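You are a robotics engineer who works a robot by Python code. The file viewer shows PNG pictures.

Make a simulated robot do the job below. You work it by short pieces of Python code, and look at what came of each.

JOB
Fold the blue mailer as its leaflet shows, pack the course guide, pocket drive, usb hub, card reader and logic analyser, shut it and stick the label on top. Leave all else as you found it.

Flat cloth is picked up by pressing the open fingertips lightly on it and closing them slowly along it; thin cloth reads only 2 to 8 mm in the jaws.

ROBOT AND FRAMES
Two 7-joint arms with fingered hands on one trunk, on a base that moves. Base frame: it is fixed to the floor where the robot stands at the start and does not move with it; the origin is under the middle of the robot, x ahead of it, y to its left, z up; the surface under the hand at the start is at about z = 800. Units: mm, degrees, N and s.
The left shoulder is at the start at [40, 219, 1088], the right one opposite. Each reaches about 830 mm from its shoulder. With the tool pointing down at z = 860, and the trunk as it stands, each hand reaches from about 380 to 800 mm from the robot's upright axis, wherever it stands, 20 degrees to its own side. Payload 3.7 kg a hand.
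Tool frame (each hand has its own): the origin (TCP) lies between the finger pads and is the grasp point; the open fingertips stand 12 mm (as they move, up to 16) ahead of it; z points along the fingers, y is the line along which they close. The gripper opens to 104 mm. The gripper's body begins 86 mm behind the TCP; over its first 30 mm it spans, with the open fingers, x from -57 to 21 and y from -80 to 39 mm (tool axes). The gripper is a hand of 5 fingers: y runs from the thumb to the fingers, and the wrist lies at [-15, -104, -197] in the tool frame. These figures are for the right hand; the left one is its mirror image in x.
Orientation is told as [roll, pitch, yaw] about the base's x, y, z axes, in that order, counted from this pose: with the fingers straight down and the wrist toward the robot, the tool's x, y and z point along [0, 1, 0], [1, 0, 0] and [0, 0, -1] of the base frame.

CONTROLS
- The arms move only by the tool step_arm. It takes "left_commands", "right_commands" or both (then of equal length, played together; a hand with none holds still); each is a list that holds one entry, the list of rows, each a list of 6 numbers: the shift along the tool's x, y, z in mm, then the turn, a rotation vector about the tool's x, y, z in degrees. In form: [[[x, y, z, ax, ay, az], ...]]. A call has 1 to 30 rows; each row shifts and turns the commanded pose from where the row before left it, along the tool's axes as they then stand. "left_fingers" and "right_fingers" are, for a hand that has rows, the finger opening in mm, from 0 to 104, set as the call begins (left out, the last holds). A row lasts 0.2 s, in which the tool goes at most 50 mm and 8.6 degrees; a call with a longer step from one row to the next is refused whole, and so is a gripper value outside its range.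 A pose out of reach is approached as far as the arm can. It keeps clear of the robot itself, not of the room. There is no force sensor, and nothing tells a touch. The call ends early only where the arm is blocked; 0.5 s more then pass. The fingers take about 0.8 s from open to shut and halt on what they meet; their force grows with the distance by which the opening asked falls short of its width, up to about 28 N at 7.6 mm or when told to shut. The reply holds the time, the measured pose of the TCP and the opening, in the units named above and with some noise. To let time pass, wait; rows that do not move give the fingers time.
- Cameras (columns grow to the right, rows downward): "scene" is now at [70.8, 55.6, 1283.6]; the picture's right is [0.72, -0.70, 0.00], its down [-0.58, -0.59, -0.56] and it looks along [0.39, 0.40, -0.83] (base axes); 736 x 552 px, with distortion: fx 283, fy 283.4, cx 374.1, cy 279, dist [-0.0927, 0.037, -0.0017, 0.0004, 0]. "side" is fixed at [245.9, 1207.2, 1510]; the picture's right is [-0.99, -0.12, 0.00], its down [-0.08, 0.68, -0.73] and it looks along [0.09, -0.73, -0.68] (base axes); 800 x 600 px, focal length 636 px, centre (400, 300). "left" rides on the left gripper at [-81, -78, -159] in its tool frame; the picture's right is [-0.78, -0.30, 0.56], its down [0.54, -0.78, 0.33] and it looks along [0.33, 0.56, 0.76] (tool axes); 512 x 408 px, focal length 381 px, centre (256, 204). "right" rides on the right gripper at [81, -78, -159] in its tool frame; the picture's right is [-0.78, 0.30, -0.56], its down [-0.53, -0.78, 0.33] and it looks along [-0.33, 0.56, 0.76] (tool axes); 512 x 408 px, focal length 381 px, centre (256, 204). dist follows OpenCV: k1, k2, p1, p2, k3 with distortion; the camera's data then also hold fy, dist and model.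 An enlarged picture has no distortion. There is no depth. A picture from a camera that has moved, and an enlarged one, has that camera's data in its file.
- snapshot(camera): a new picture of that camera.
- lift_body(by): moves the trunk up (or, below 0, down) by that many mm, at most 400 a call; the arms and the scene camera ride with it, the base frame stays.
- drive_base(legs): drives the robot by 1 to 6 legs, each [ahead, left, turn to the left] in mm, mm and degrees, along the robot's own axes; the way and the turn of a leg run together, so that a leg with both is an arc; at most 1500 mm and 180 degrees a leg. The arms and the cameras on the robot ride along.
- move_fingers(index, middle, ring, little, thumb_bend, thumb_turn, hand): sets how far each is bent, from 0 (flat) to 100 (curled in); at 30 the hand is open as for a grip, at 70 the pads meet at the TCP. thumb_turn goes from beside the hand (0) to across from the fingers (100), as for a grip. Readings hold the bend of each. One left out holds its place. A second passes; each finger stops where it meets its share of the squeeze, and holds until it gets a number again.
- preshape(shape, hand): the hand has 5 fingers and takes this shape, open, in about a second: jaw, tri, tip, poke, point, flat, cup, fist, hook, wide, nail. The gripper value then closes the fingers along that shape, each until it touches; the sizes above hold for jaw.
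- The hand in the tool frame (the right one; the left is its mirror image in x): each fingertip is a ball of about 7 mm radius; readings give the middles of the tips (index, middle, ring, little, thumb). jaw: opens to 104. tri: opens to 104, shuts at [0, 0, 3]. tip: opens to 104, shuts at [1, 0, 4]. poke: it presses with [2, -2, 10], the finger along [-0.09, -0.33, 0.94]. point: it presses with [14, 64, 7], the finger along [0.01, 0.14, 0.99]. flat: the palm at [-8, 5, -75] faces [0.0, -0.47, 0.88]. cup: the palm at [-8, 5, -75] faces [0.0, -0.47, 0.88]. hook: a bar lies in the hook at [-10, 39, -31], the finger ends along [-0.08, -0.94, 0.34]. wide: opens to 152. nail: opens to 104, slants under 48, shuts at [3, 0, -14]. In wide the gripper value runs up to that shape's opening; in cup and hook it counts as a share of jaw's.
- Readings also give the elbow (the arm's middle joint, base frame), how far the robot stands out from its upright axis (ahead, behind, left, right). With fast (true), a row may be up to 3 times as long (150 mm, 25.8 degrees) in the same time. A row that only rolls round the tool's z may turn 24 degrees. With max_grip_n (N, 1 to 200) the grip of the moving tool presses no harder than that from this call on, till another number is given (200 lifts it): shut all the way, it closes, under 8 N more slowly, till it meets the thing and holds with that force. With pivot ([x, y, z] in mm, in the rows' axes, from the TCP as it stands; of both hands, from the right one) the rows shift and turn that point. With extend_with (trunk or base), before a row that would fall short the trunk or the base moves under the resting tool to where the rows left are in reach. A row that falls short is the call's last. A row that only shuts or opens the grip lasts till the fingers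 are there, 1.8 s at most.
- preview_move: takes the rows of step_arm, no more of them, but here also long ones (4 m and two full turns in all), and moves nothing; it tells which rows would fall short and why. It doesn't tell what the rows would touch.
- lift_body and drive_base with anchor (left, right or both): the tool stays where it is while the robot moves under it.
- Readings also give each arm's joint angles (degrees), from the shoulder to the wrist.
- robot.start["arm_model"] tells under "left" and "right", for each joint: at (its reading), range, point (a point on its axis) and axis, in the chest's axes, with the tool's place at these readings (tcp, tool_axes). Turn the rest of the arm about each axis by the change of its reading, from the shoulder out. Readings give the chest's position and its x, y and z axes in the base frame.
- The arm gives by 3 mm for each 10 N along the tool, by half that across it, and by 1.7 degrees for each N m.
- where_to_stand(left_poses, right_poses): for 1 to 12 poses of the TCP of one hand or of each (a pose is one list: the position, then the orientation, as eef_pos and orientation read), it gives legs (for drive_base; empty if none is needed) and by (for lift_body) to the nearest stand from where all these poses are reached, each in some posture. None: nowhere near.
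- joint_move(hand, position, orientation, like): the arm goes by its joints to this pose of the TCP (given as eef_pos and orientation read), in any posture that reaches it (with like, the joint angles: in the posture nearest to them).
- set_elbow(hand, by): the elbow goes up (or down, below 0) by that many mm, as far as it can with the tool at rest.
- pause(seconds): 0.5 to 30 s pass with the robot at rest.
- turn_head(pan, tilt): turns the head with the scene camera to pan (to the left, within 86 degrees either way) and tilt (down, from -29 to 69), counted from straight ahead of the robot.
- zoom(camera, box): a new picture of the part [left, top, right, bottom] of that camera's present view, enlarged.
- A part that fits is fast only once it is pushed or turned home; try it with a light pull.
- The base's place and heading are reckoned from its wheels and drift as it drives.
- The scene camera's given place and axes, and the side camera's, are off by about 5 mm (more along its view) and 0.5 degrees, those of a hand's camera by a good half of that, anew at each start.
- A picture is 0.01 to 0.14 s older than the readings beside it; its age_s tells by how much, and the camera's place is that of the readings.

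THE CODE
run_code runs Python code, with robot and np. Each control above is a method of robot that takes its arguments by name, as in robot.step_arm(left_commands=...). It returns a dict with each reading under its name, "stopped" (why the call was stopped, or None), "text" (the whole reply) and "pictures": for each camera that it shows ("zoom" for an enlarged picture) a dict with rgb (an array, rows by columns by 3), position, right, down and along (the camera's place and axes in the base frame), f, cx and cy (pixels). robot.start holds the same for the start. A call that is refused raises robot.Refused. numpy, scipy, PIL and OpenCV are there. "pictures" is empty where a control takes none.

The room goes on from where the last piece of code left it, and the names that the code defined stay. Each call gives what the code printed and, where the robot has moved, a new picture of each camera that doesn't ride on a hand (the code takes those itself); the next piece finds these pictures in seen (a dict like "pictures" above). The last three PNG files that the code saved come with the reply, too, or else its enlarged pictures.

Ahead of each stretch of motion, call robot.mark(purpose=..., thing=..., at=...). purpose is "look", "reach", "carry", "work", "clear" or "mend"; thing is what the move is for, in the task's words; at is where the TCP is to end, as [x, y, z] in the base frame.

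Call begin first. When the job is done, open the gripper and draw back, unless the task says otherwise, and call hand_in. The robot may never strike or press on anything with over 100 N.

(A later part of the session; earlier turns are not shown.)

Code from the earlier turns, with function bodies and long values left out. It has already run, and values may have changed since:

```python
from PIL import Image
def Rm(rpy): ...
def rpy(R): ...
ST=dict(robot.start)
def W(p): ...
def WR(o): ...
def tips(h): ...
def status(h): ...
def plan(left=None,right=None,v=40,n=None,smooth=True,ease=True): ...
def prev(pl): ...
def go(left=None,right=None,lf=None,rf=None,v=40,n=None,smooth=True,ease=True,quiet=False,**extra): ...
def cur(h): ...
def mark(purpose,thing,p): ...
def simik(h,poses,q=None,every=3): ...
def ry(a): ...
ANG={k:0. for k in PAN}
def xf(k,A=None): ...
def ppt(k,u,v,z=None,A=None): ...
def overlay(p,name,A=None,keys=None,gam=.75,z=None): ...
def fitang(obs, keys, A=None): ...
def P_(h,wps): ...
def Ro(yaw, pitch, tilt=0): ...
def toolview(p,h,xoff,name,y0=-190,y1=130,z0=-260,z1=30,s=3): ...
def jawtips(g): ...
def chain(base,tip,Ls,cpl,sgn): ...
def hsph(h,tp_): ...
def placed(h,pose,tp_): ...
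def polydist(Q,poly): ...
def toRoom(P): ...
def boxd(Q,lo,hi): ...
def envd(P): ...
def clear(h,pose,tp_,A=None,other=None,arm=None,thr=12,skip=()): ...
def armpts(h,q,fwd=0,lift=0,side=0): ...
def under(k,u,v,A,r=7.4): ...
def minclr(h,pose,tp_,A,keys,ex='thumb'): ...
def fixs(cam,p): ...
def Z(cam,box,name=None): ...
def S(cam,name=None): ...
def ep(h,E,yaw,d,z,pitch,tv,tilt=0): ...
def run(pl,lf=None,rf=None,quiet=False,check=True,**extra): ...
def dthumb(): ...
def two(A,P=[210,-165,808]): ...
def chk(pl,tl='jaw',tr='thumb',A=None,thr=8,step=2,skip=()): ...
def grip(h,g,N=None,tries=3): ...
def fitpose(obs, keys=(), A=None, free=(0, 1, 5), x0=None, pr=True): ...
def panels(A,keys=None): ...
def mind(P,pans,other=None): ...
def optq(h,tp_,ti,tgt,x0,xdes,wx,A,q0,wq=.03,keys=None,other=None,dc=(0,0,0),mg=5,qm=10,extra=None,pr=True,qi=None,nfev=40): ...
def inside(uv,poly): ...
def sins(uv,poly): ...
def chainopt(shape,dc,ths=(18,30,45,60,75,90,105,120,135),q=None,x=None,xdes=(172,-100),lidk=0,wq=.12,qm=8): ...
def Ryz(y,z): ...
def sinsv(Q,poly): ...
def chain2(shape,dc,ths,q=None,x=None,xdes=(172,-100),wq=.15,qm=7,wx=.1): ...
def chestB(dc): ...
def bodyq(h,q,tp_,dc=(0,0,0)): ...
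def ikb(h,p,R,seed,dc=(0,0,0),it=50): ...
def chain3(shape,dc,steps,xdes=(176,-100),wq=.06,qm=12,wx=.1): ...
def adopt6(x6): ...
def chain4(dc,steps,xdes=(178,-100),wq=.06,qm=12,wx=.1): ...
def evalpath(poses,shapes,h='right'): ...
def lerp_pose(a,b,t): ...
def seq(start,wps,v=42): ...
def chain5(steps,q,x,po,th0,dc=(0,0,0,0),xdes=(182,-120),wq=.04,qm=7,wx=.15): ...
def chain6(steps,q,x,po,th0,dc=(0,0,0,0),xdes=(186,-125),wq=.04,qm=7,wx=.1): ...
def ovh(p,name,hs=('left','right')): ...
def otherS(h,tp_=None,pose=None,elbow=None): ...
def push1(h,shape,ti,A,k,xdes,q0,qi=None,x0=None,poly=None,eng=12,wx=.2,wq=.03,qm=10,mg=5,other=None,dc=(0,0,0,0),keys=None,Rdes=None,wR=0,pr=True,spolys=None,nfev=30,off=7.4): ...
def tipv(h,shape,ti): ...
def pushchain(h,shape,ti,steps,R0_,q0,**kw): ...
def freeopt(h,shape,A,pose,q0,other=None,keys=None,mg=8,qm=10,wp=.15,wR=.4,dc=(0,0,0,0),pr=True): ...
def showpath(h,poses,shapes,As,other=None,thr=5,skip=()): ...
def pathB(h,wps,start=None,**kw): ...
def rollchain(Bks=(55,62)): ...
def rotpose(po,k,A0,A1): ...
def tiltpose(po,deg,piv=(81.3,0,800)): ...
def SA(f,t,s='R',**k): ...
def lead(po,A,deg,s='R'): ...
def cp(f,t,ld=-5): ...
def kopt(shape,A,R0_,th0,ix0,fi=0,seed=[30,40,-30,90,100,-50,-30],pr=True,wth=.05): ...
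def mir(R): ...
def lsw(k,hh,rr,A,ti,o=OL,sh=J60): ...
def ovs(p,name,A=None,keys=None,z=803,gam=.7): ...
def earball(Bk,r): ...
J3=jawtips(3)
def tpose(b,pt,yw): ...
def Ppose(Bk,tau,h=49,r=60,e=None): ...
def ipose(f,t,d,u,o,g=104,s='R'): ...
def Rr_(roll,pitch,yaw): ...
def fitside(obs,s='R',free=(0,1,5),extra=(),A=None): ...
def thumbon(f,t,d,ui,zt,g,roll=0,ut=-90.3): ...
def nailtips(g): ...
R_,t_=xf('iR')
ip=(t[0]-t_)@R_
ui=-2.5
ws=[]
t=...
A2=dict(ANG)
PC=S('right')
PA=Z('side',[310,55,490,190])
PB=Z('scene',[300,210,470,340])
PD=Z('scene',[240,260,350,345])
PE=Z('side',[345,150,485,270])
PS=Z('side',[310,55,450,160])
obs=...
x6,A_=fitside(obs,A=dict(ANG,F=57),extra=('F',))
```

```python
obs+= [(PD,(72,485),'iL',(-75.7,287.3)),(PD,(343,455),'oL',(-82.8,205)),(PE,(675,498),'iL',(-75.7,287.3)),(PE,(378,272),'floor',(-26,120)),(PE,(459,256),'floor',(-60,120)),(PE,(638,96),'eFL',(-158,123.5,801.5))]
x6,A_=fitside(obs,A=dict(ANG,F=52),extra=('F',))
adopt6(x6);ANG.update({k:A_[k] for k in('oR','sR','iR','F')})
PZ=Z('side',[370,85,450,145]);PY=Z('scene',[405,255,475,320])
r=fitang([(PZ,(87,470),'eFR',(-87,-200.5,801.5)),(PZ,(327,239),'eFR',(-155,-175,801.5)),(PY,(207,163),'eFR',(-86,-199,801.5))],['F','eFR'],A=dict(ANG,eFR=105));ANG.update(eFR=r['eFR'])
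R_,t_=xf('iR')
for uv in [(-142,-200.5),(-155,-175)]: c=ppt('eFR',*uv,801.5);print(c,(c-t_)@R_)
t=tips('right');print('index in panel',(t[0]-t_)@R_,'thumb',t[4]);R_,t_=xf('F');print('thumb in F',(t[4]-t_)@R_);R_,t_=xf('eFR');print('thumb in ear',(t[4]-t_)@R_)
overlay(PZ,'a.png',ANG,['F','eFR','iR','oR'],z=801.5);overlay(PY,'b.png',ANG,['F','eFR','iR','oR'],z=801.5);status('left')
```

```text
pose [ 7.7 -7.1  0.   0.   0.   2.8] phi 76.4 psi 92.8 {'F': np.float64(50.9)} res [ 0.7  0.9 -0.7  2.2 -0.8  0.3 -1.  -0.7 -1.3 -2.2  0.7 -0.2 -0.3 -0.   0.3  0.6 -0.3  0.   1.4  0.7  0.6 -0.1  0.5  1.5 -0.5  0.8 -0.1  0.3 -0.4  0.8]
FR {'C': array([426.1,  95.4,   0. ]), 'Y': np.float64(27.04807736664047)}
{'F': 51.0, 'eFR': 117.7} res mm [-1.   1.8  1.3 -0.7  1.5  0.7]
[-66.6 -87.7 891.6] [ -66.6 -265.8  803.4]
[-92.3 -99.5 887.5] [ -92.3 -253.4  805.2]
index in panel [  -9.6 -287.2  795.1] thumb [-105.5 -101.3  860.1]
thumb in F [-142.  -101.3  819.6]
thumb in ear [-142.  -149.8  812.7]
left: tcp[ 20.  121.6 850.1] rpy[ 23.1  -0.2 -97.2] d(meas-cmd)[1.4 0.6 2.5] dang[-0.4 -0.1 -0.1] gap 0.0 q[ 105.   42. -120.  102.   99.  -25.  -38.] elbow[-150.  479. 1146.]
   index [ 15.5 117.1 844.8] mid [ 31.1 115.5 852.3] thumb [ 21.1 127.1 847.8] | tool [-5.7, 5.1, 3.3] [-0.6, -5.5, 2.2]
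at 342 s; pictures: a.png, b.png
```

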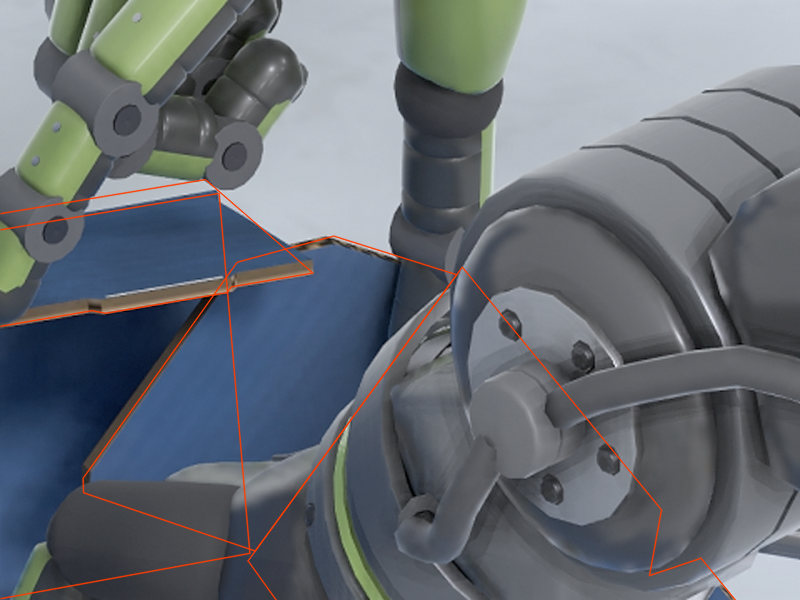

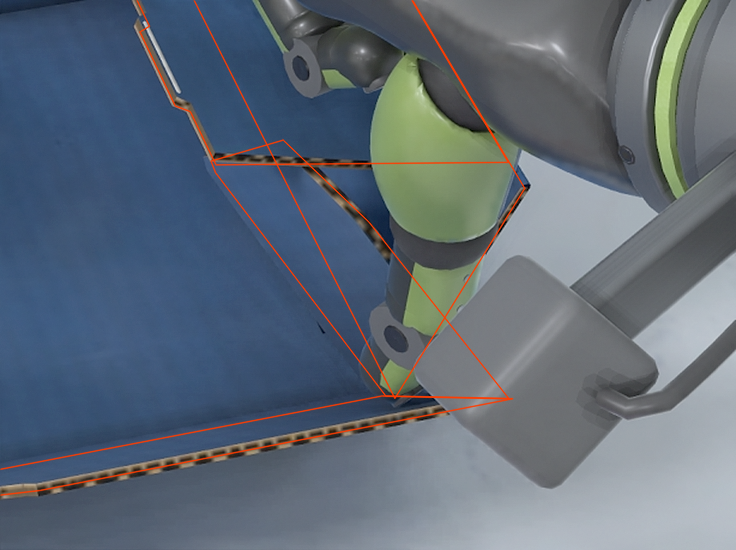

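```python
S_,N=hsph('left',J3)
for s_,n in zip(S_,N):
    if not n.startswith(('ring','little')): print(n,s_)
TT=[[0,7,4],[-9,-3.7,-46.8],[-26,-6.8,-54.8],[-36.4,-7.8,-61.9],[0,-8,3]]
S2,N2=hsph('right',TT)
for s_,n in zip(S2,N2):
    if n.startswith(('middle','ring','little')): print(n,s_)
p1=Z('side',[365,45,425,105]);ovh(p1,'a.png',('right',));Image.fromarray(np.asarray(p1['rgb'])).save('b.png')
p2=Z('scene',[280,225,350,285]);Image.fromarray((255*(np.asarray(p2['rgb'])/255.)**.7).astype(np.uint8)).save('c.png')
```

```text
flange [  15.  -58. -138.   34.]
flange [  15.  -72. -155.   37.]
wrist [  15. -104. -197.   53.]
cam [ -86.  -88. -171.   25.]
bracket [ -45.  -85. -165.   14.]
palm [ -5.  22. -85.  16.]
palm [ -5.   2. -91.  16.]
palm [  -5.  -18. -104.   16.]
palm [  -5.  -38. -116.   16.]
palm [ 18.  22. -85.  16.]
palm [ 18.   2. -91.  16.]
palm [  18.  -18. -104.   16.]
palm [  18.  -38. -116.   16.]
palm [ 41.  22. -85.  16.]
palm [ 41.   2. -91.  16.]
palm [  41.  -18. -104.   16.]
palm [  41.  -38. -116.   16.]
index [-10.5  28.  -68.    9.7]
index [-10.   27.9 -59.    9.4]
index [ -9.4  27.9 -50.    9.1]
index [ -8.9  27.9 -41.    8.8]
index [ -8.4  27.8 -32.    8.5]
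index [ -7.9  24.6 -24.    8.2]
index [ -7.4  21.3 -16.    7.8]
index [-6.9 18.  -8.   7.5]
index [-6.4 13.4 -1.7  7.2]
indextip [-6.   8.8  4.5  6.8]
middle [  9.2  30.7 -70.5   9.7]
middle [  9.4  31.4 -60.9   9.4]
middle [  9.6  32.1 -51.4   9.1]
middle [  9.8  32.8 -41.9   8.8]
middle [ 10.   33.5 -32.3   8.5]
middle [ 10.2  29.1 -23.7   8.2]
middle [ 10.4  24.8 -15.2   7.8]
middle [10.7 20.4 -6.6  7.5]
middle [10.8 14.6 -1.1  7.2]
middletip [11.   8.8  4.3  6.8]
thumb [ -1.8 -21.  -75.3  17.8]
thumb [ -1.6 -23.9 -66.6  16.6]
thumb [ -1.4 -26.9 -58.   15.4]
thumb [ -1.3 -29.8 -49.3  14.2]
thumb [ -1.1 -32.8 -40.6  13. ]
thumb [ -0.9 -31.  -32.8  10.1]
thumb [ -0.7 -29.2 -25.1   9.8]
thumb [ -0.6 -27.4 -17.3   9.4]
thumb [ -0.4 -25.6  -9.6   9. ]
thumb [ -0.3 -20.   -5.4   8.5]
thumb [ -0.1 -14.4  -1.2   7.9]
thumbtip [-0.  -8.8  3.   7.4]
middle [ -9.   30.5 -70.5   9.7]
middle [ -9.   31.1 -60.9   9.4]
middle [ -9.   31.6 -51.4   9.1]
middle [ -9.   32.1 -41.9   8.8]
middle [ -9.   32.6 -32.3   8.5]
middle [ -9.   23.  -32.5   8.2]
middle [ -9.   13.4 -32.6   7.8]
middle [ -9.    3.8 -32.8   7.5]
middle [ -9.    0.  -39.8   7.2]
middletip [ -9.   -3.7 -46.8   6.8]
ring [-27.8  27.  -69.1   9.7]
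ring [-27.6  26.  -60.2   9.4]
ring [-27.4  24.9 -51.3   9.1]
ring [-27.2  23.9 -42.4   8.8]
ring [-27.   22.9 -33.5   8.5]
ring [-26.8  14.2 -35.6   8.2]
ring [-26.6   5.5 -37.7   7.8]
ring [-26.4  -3.2 -39.8   7.5]
ring [-26.2  -5.  -47.3   7.2]
ringtip [-26.   -6.8 -54.8   6.8]
little [-45.   20.9 -72.4   9.7]
little [-44.   19.8 -64.9   9.4]
little [-43.   18.6 -57.3   9.1]
little [-42.1  17.5 -49.7   8.8]
little [-41.1  16.4 -42.1   8.5]
little [-40.2   9.5 -43.8   8.2]
little [-39.3   2.7 -45.5   7.8]
little [-38.3  -4.2 -47.2   7.5]
little [-37.4  -6.  -54.6   7.2]
littletip [-36.4  -7.8 -61.9   6.8]
at 342 s; pictures: a.png, b.png, c.png
```

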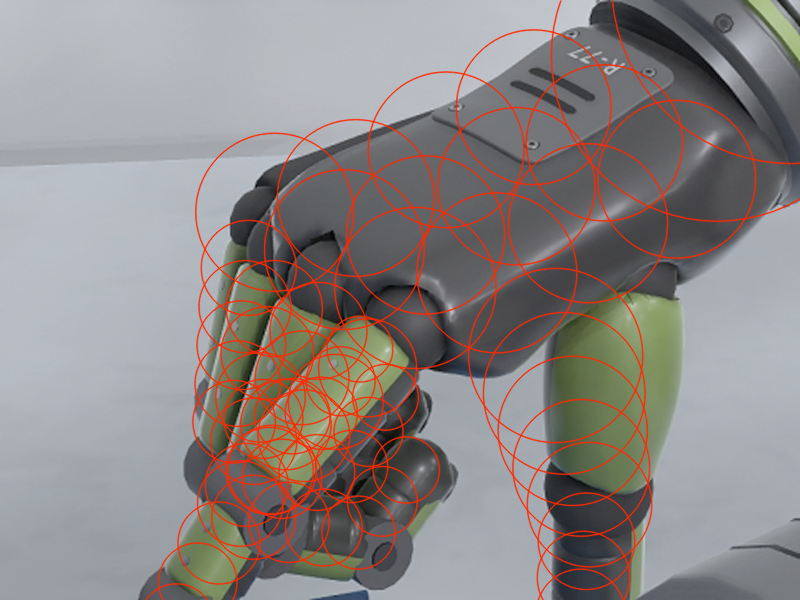

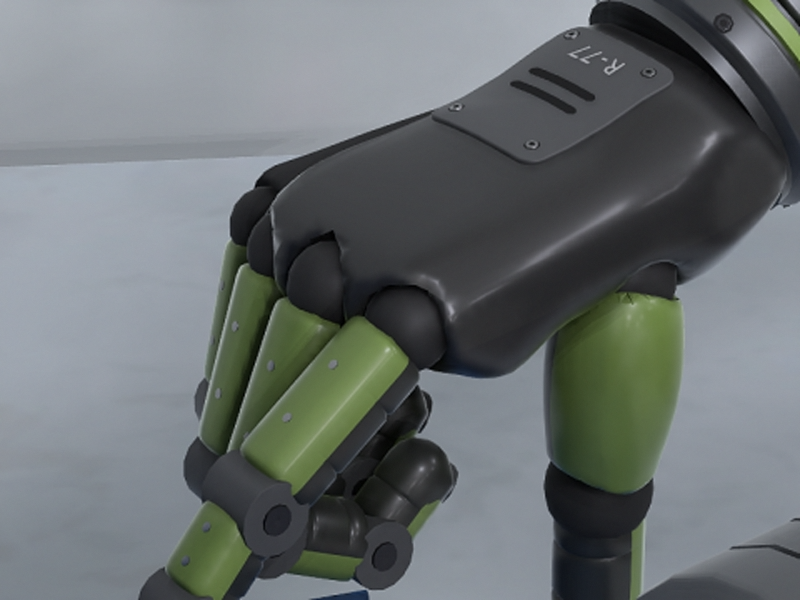

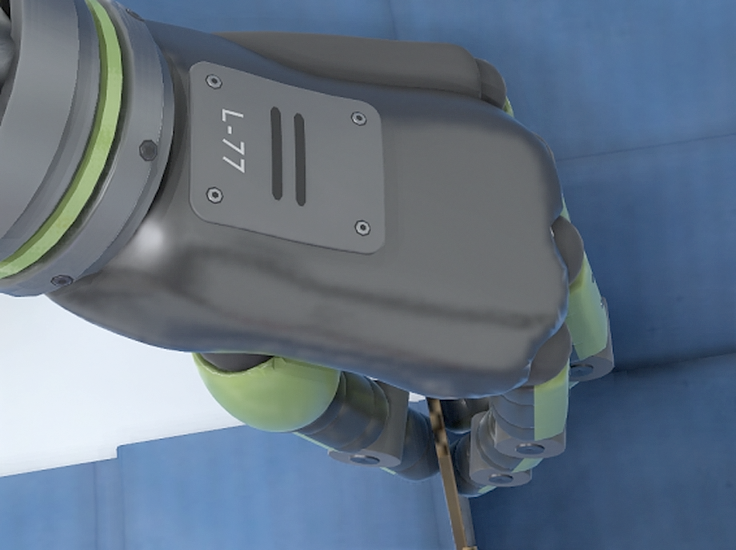

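```python
status('right');c=cur('right')
def Fpose(F,v,h,pitch,yaw=0,tz=3.5):
    o=Rm([0,pitch,yaw]);return (ppt('F',-81.3-h,v,801.5,dict(ANG,F=F))-o@np.array([0,0,tz]),o)
for F,pt in [(58,-22),(75,-12),(90,-3)]:
    w=Fpose(F,-55,60,pt);q,e,mg,PP=ikb('right',w[0],w[1],ST['right_joint angles'],it=80);print(F,np.round(w[0]),np.round(q),round(e),round(mg),np.round(PP[3]))
wa=[(c[0]+[0,8,22],Rm([0,-20,16])),([-85,-58,928],Rm([0,-17,6])),([-116,-55,905],Rm([0,-21,0]))]
pb=pathB('right',wa,v=10);showpath('right',pb,nailtips(80),dict(ANG,eFR=90,F=58,oR=45,sR=27,iR=27),other=otherS('left'),thr=6)
simik('right',[(W(p),WR(R)) for p,R in pb],every=6);r=prev(plan(right=wa,v=30))
```

```text
right: tcp[-57.4 -85.5 884.7] rpy[ -0.1 -23.6  18.5] d(meas-cmd)[ 1.6 -1.4  0.8] dang[ 0.  -0.4 -0.3] gap 85.2 q[ 43.  49. -48. 123.  37. -55.  33.] elbow[-425. -342.  941.]
   index [ -9.6 -68.2 903.7] mid [ -75.7 -100.7  926.1] thumb [-105.5 -101.3  860.1] | tool [1.3, 54.2, 2.9] [0.2, -56.3, 2.3]
58 [-114.  -55.  856.] [ 36.  40. -55. 137.   7. -83.  57.] 0 7 [-415. -310.  892.]
75 [-98. -55. 863.] [ 61.  42. -71. 130.  27. -83.  67.] 0 14 [-359. -332.  976.]
90 [-81. -55. 865.] [ 74.  40. -79. 121.  43. -81.  67.] 0 23 [-330. -329. 1025.]
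0 tcp [-59. -83. 887.] err 0 m 20 [ 45.  48. -49. 124.  37. -57.  34.] elb [-418. -347.  941.] wr [-218. -151. 1029.]
6 tcp [-72. -66. 923.] err 0 m 15 [ 60.  45. -58. 129.  36. -74.  51.] elb [-373. -344.  982.] wr [-228. -108. 1078.]
12 tcp [-109.  -55.  912.] err 0 m 6 [ 69.  46. -75. 138.  25. -83.  73.] elb [-363. -349. 1012.] wr [-275.  -73. 1061.]
14 tcp [-116.  -55.  905.] err 0 m 4 [ 69.  46. -78. 140.  22. -85.  76.] elb [-364. -349. 1010.] wr [-284.  -70. 1052.]
every row is in reach
right fingertips at the last pose, as now bent (base frame): [[396.0, 17.0, 925.0], [334.0, -25.0, 948.0], [336.0, -41.0, 954.0], [338.0, -53.0, 961.0], [295.0, -35.0, 884.0]]
at 342 s; pictures: scene, side
```

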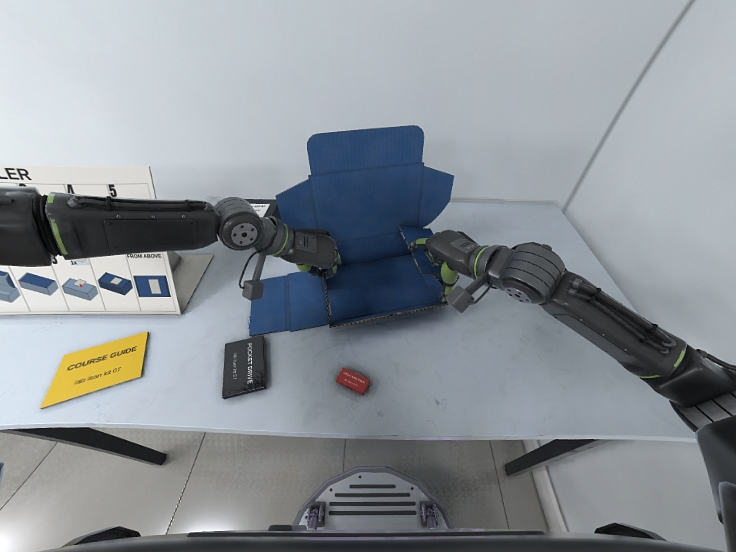

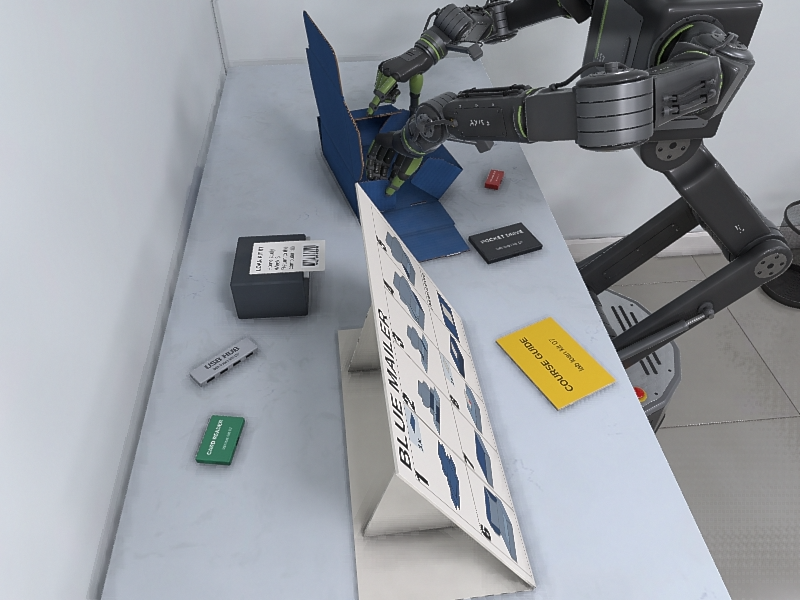

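```python
wa=[(c[0]+[0,8,22],Rm([0,-20,16])),([-85,-58,924],Rm([0,-16,6])),([-110,-55,900],Rm([0,-17,0]))]
mark('mend','front wall of the mailer (it fell outward)',wa[-1][0])
pL=cur('left')
go(right=wa,left=[(pL[0]+[0.7,0.3,-3.5],pL[1])],rf=70,v=26)
ANG.update(eFR=90,F=58,oR=40,sR=23,iR=23)
PA=Z('side',[310,55,490,190]);ovs(PA,'a.png',ANG,['floor','oR','sR','iR','eBR','eFR','Bk','F','eFL'],z=801.5)
PB=Z('scene',[300,210,500,360]);ovs(PB,'b.png',ANG,['floor','oR','sR','iR','eBR','eFR','Bk','F','eFL'],z=801.5)
PE=Z('side',[345,150,485,270]);ovs(PE,'c.png',ANG,['floor','oL','sL','iL','F','eFL','eBL'],z=801.5)
```

```text
left: tcp[ 18.4 121.8 848.4] rpy[ 23.2  -0.2 -97.2] d(meas-cmd)[-1.   0.5  4.3] dang[-0.4 -0.2 -0.1] gap 0.0 q[ 105.   42. -120.  102.   99.  -25.  -38.] elbow[-148.  479. 1144.]
   index [ 13.8 117.3 843.1] mid [ 29.5 115.  850. ] thumb [ 19.4 127.2 846.1] | tool [-5.7, 5.1, 3.3] [-0.6, -5.5, 2.2]
right: tcp[-109.1  -56.3  900.5] rpy[  0.3 -17.1  -0.2] d(meas-cmd)[ 0.9 -1.3  0.5] dang[ 0.3 -0.1 -0.2] gap 74.4 q[ 48.  39. -52. 136.  23. -91.  56.] elbow[-378. -312.  929.]
   index [-66.9 -56.3 907.7] mid [-126.4  -65.2  944.1] thumb [-148.6  -55.9  885. ] | tool [0.1, 42.5, 5.5] [0.2, -42.3, 3.2]
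at 344 s; pictures: scene, side, a.png, b.png, c.png
```

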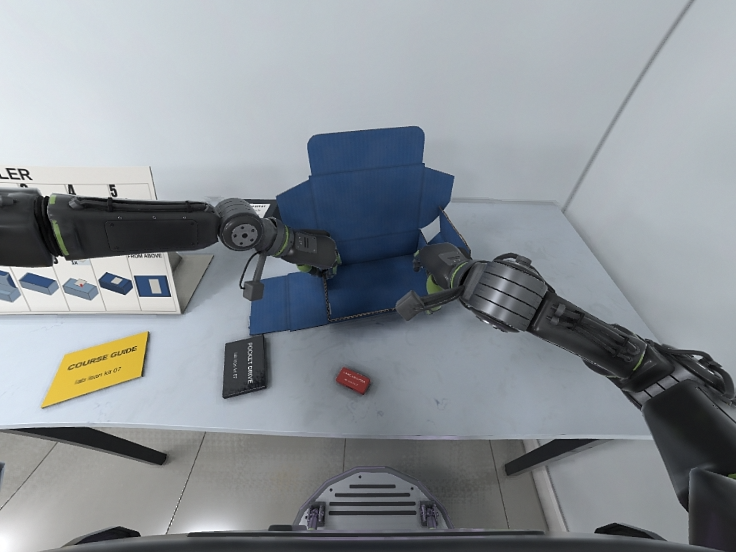

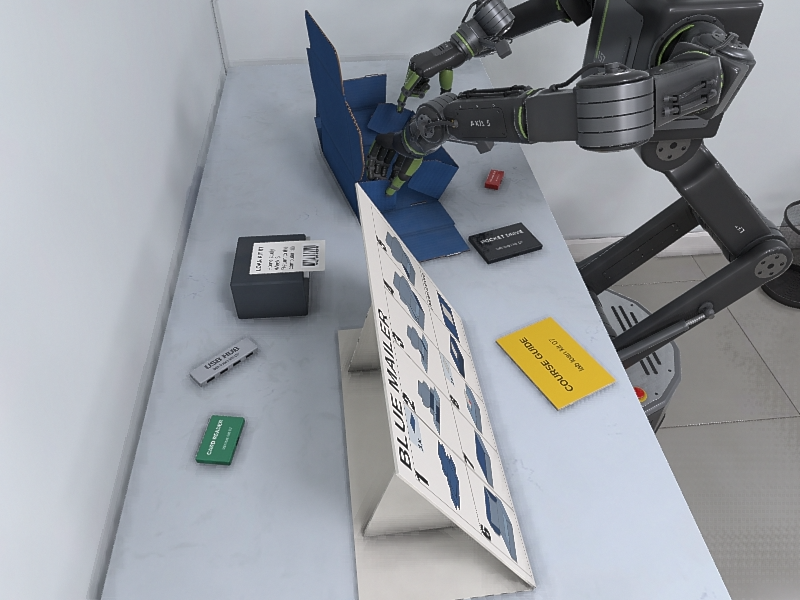

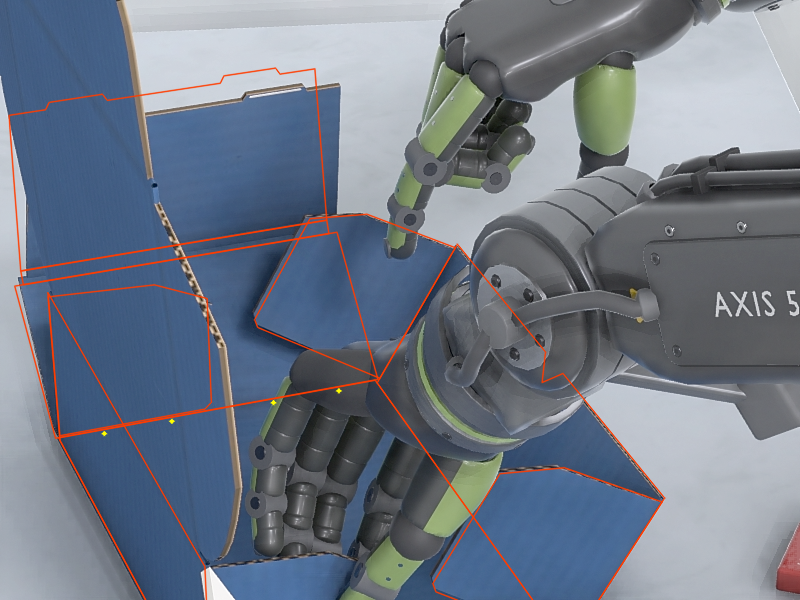

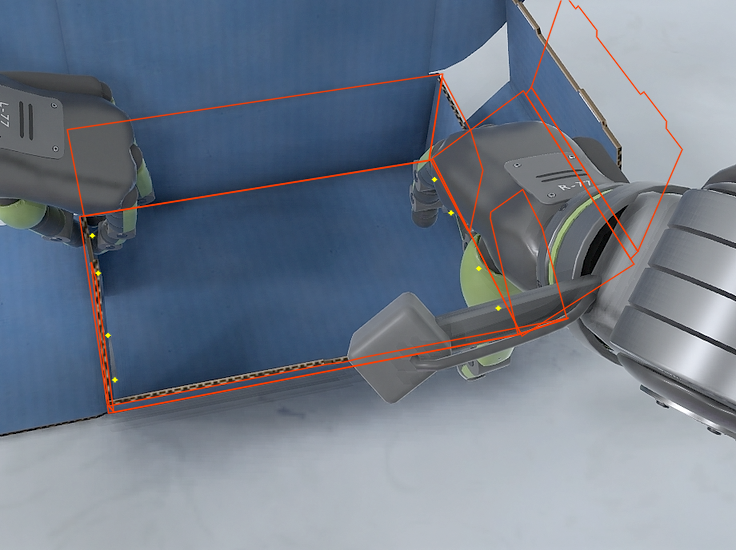

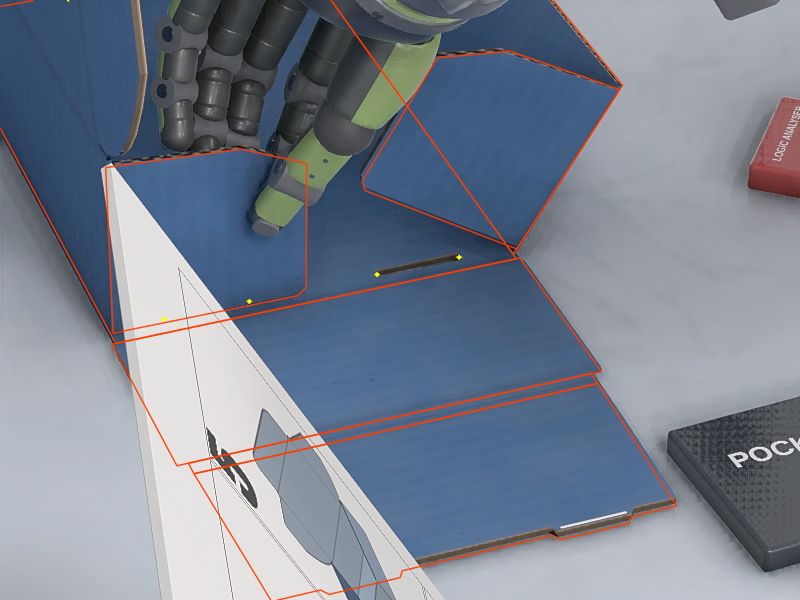

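```python
w0=Fpose(58,-55,60,-23)
go(right=[w0],rf=44,v=22,quiet=True)
grip('right',0)
wr=[Fpose(68,-55,60,-17),Fpose(80,-55,60,-8),Fpose(90.3,-55,60,-1)]
wr[-1]=(wr[-1][0]+[0,0,-3.5],wr[-1][1])
go(right=wr,v=20);status('left')
ANG.update(F=90,oR=47,sR=27,iR=27)
PA=Z('side',[310,55,490,190]);ovs(PA,'a.png',ANG,['floor','oR','sR','iR','eBR','eFR','Bk','F','eFL'],z=801.5)
PB=Z('scene',[300,210,500,360]);ovs(PB,'b.png',ANG,['floor','oR','sR','iR','eBR','eFR','Bk','F','eFL'],z=801.5)
PE=Z('side',[345,150,485,270]);ovs(PE,'c.png',ANG,['floor','oL','sL','iL','F','eFL','eBL'],z=801.5)
```

```text
right gap 0.0 t 347.5 [[2.0, 3.0, 4.2], [-8.7, -4.3, -53.3], [-24.3, -7.0, -60.8], [-36.2, -7.9, -66.0], [1.3, -8.5, 3.0]]
right: tcp[-80.  -57.6 864.9] rpy[ 0.2 -1.2 -0.1] d(meas-cmd)[ 1.1 -2.6  3.4] dang[ 0.2 -0.2 -0.1] gap 0.0 q[ 54.  32. -53. 119.  37. -94.  50.] elbow[-340. -290.  935.]
   index [-76.9 -55.6 860.8] mid [-84.2 -67.3 923.3] thumb [-88.4 -56.2 861.7] | tool [2.0, 3.0, 4.2] [1.3, -8.5, 3.0]
left: tcp[ 18.7 121.7 848.3] rpy[ 23.2  -0.1 -97.1] d(meas-cmd)[-0.6  0.3  4.2] dang[-0.3 -0.2 -0. ] gap 0.0 q[ 105.   42. -120.  102.   99.  -25.  -38.] elbow[-152.  480. 1141.]
   index [ 14.2 117.1 843. ] mid [ 28.4 114.6 849.7] thumb [ 19.7 127.1 846. ] | tool [-5.7, 5.1, 3.3] [-0.6, -5.5, 2.2]
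at 349 s; pictures: scene, side, a.png, b.png, c.png
```

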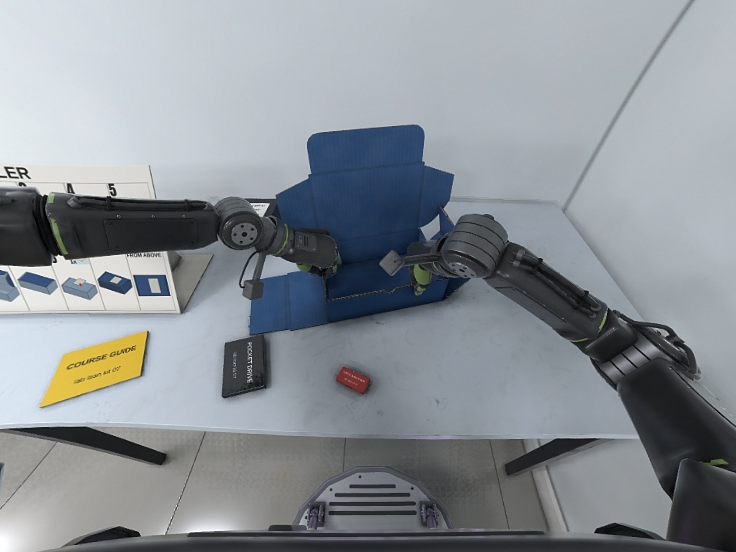

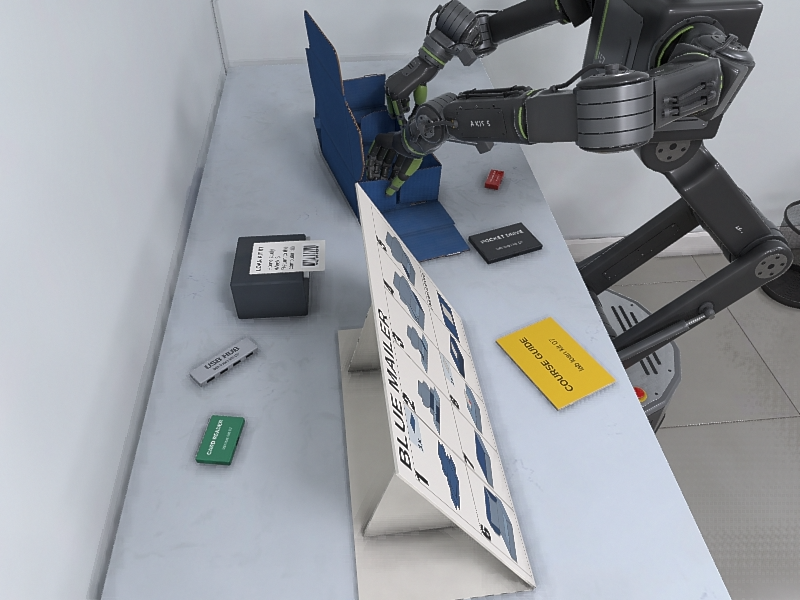

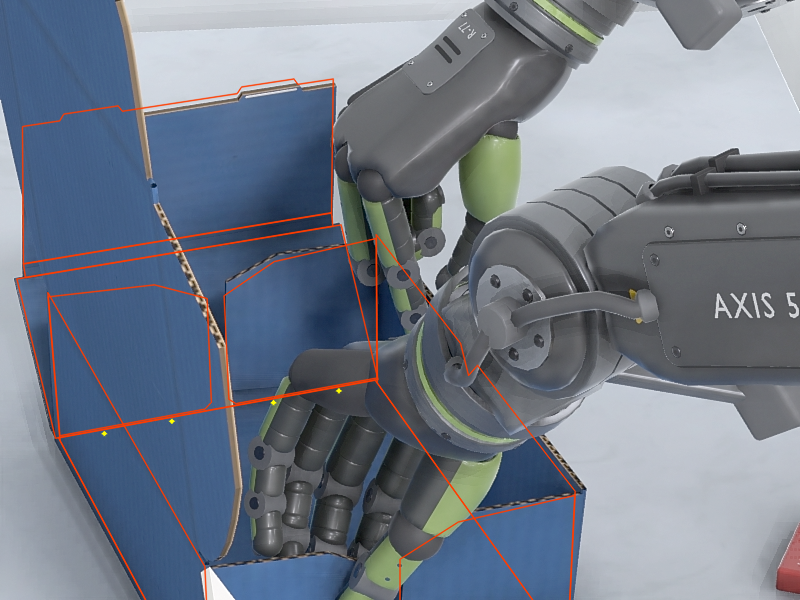

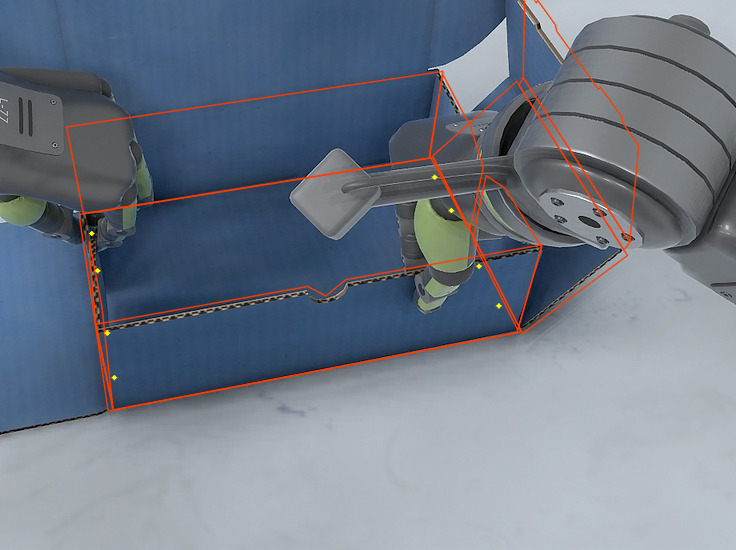

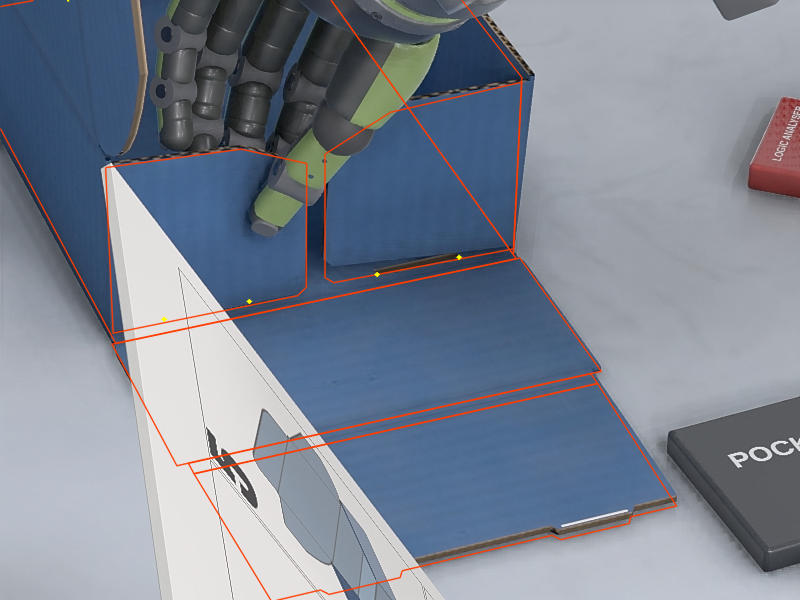

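```python
ANG.update(F=89.5,eFL=94,eBL=92,Bk=91)
TLp=(np.array(ST['left_fingertips'])*[-1,1,1]).round(1).tolist()
pL=cur('left');print(pL[0],rpy(pL[1]))
for tau in (40,45,50):
    R=ry(-(tau-23))@pL[1]
    for z in (838,832,826):
        po=(np.array([20,121.4,z]),R);q,e,mg,PP=ikb('left',po[0],R,ST['left_joint angles'])
        print(tau,z,np.round(q),round(mg),'elb',np.round(PP[3]),{k:v for k,v in clear('left',po,TLp,ANG,arm=(PP[3],PP[5]),thr=8).items() if not(k.startswith('eBL') and ('tip' in k))})
```

```text
[ 19.3 121.4 844.1] [ 23.    0.2 -97.1]
40 838 [ 76.  49. -90. 112.  51. -39. -20.] 32 elb [-168.  511. 1038.] {'eBL:index': 0, 'eBL:thumb': 2, 'eBL:middle': 4, 'eBL:ring': 4, 'eFL:index': 6, 'eBL:little': 6}
40 832 [ 75.  49. -90. 112.  50. -38. -20.] 32 elb [-168.  511. 1035.] {'eBL:index': 0, 'eBL:thumb': 2, 'eBL:middle': 4, 'eBL:ring': 4, 'eBL:little': 5, 'eFL:index': 6, 'eFL:palm': 6}
40 826 [ 74.  49. -90. 111.  49. -38. -20.] 33 elb [-169.  510. 1031.] {'eFL:palm': 0, 'eBL:index': 0, 'eBL:thumb': 2, 'eBL:middle': 4, 'eBL:ring': 4, 'eBL:little': 5, 'eFL:index': 6, 'eFL:thumb': 8}
45 838 [ 74.  50. -89. 115.  40. -39. -16.] 29 elb [-171.  514. 1031.] {'eBL:index': 0, 'eBL:thumb': 2, 'eBL:middle': 4, 'eBL:ring': 4, 'eFL:index': 6, 'eFL:palm': 6, 'eBL:little': 6}
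45 832 [ 73.  49. -89. 114.  39. -38. -15.] 30 elb [-172.  513. 1027.] {'eFL:palm': 0, 'eBL:index': 0, 'eBL:thumb': 2, 'eBL:middle': 4, 'eBL:ring': 4, 'eBL:little': 5, 'eFL:index': 6}
45 826 [ 72.  49. -89. 114.  38. -38. -15.] 30 elb [-172.  513. 1024.] {'eFL:palm': -6, 'eBL:index': 0, 'eBL:thumb': 2, 'eBL:middle': 4, 'eBL:ring': 4, 'eBL:little': 5, 'eFL:index': 6, 'eFL:thumb': 7}
50 838 [ 71.  50. -89. 117.  30. -40. -12.] 27 elb [-175.  516. 1022.] {'eFL:palm': 0, 'eBL:index': 0, 'eBL:thumb': 2, 'eBL:middle': 4, 'eBL:ring': 4, 'eFL:index': 5, 'eBL:little': 7}
50 832 [ 70.  50. -89. 116.  29. -39. -11.] 28 elb [-176.  515. 1018.] {'eFL:palm': -6, 'eBL:index': 0, 'eBL:thumb': 2, 'eBL:middle': 4, 'eBL:ring': 4, 'eFL:index': 5, 'eBL:little': 5, 'eFL:thumb': 6}
50 826 [ 69.  50. -89. 116.  28. -39. -11.] 28 elb [-176.  515. 1014.] {'eFL:palm': -12, 'eBL:index': 0, 'eBL:thumb': 2, 'eBL:middle': 4, 'eBL:ring': 4, 'eFL:index': 5, 'eBL:little': 5, 'eFL:thumb': 6}
at 349 s; pictures: none, as the robot has not moved
```

```python
pR=cur('right');go(right=[(pR[0]+[3,-2,0],pR[1])],v=10)
RA=ry(-22)@pL[1]
mark('work','left ears of the mailer (hold both walls upright)',[20,121.4,828])
go(left=[([20,121.4,828],RA)],lf=0,v=16,max_grip_n=7)
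PE=Z('side',[355,150,455,225]);Image.fromarray(np.asarray(PE['rgb'])).save('a.png')
PB=Z('scene',[275,235,365,310]);overlay(PB,'b.png',ANG,['F','eFL','eBL'],z=801.5,gam=.6)
PC=S('left');overlay(PC,'c.png',ANG,['F','eFL','eBL'],z=801.5,gam=.6)
```

```text
right: tcp[-76.9 -56.9 864.3] rpy[ 0.2 -1.  -0. ] d(meas-cmd)[1.1 0.1 2.8] dang[ 0.2 -0.  -0. ] gap 0.0 q[ 54.  32. -53. 119.  37. -94.  50.] elbow[-340. -289.  936.]
   index [-73.9 -54.9 860.2] mid [-81.  -66.6 922.7] thumb [-85.4 -55.6 861.2] | tool [2.0, 3.0, 4.2] [1.3, -8.5, 3.0]
left: tcp[ 17.6 121.4 832.4] rpy[ 45.1   2.4 -96.9] d(meas-cmd)[-2.4  0.   4.4] dang[-0.4 -0.2 -0.4] gap 0.0 q[  89.   47. -109.  114.   32.  -31.    1.] elbow[-158.  506. 1083.]
   index [ 15.4 114.2 824.5] mid [ 28.  113.3 837.5] thumb [ 21.1 128.4 831.2] | tool [-6.3, 7.8, 4.4] [0.8, -7.3, 3.0]
at 352 s; pictures: scene, side, a.png, b.png, c.png
```

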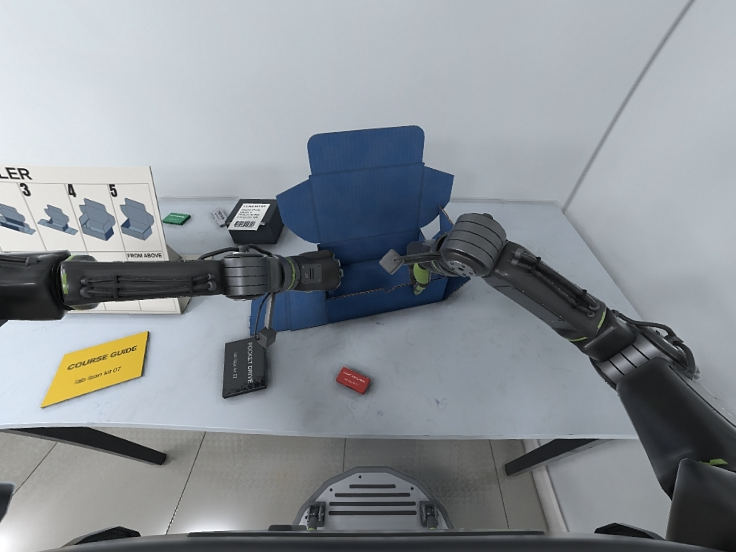

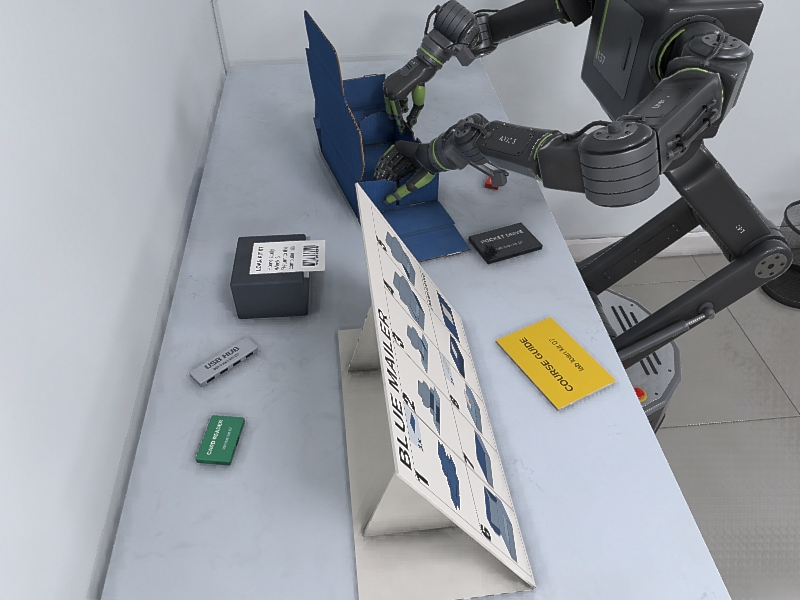

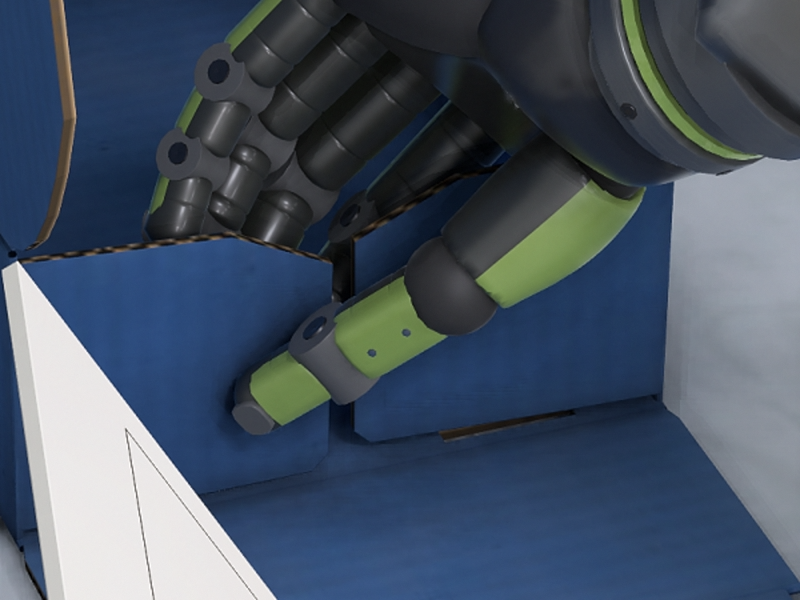

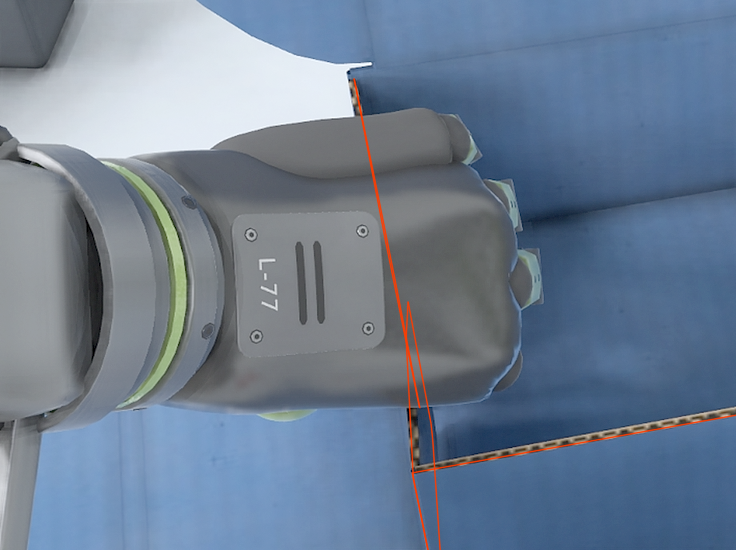

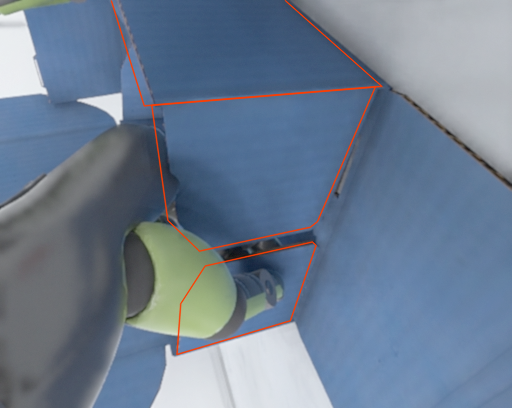

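```python
PC=Z('left',[100,90,260,218]);Image.fromarray((255*(np.asarray(PC['rgb'])/255.)**.65).astype(np.uint8)).resize((1024,816)).save('a.png')
PE=Z('side',[395,152,435,182]);Image.fromarray((255*(np.asarray(PE['rgb'])/255.)**.55).astype(np.uint8)).save('b.png')
```

```text
at 352 s; pictures: a.png, b.png
```

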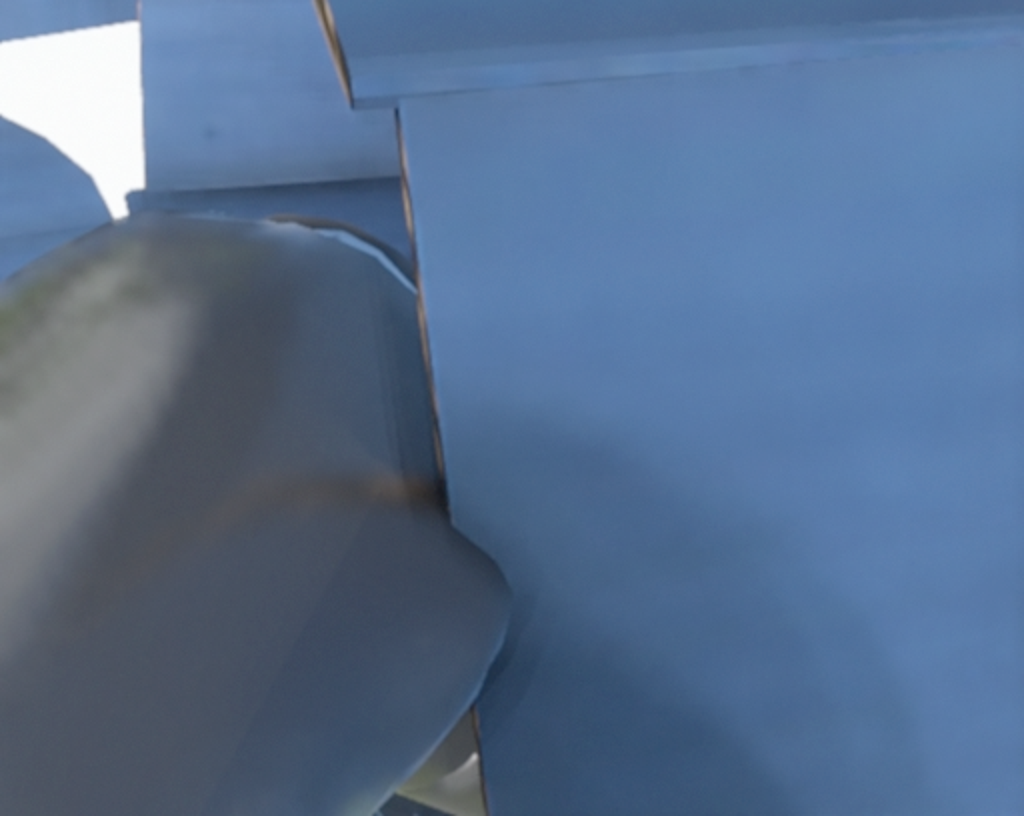

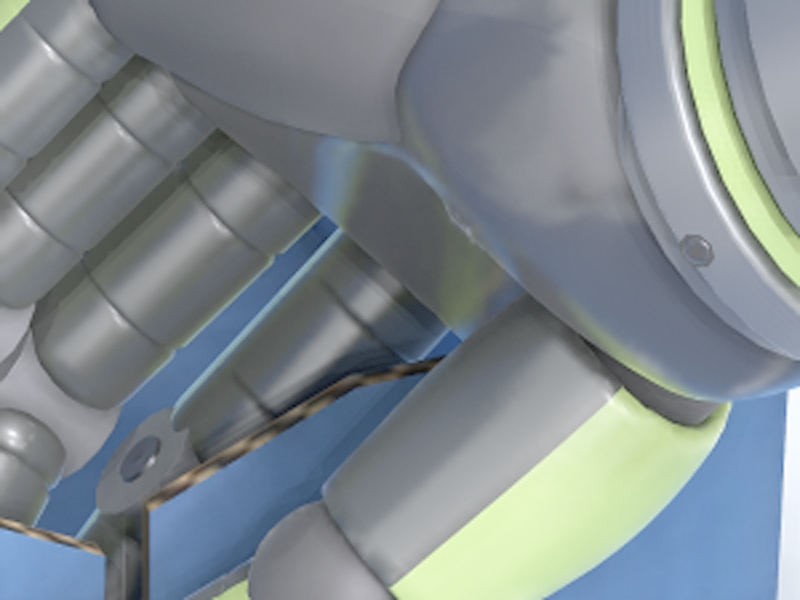

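```python
pL=cur('left');go(left=[(pL[0]+[0,0,-3],pL[1])],v=10)
PC=Z('left',[100,90,260,218]);Image.fromarray((255*(np.asarray(PC['rgb'])/255.)**.65).astype(np.uint8)).resize((1024,816)).save('a.png')
```

```text
left: tcp[ 19.3 121.9 829.5] rpy[ 45.3   2.4 -96.9] d(meas-cmd)[-0.7  0.5  4.5] dang[-0.5 -0.4 -0.4] gap 0.0 q[  88.   48. -109.  114.   31.  -31.    1.] elbow[-159.  506. 1078.]
   index [ 16.1 115.6 822.6] mid [ 29.7 113.8 834.7] thumb [ 22.9 128.9 828.3] | tool [-6.4, 6.9, 3.0] [0.8, -7.3, 3.0]
at 353 s; pictures: scene, side, a.png
```

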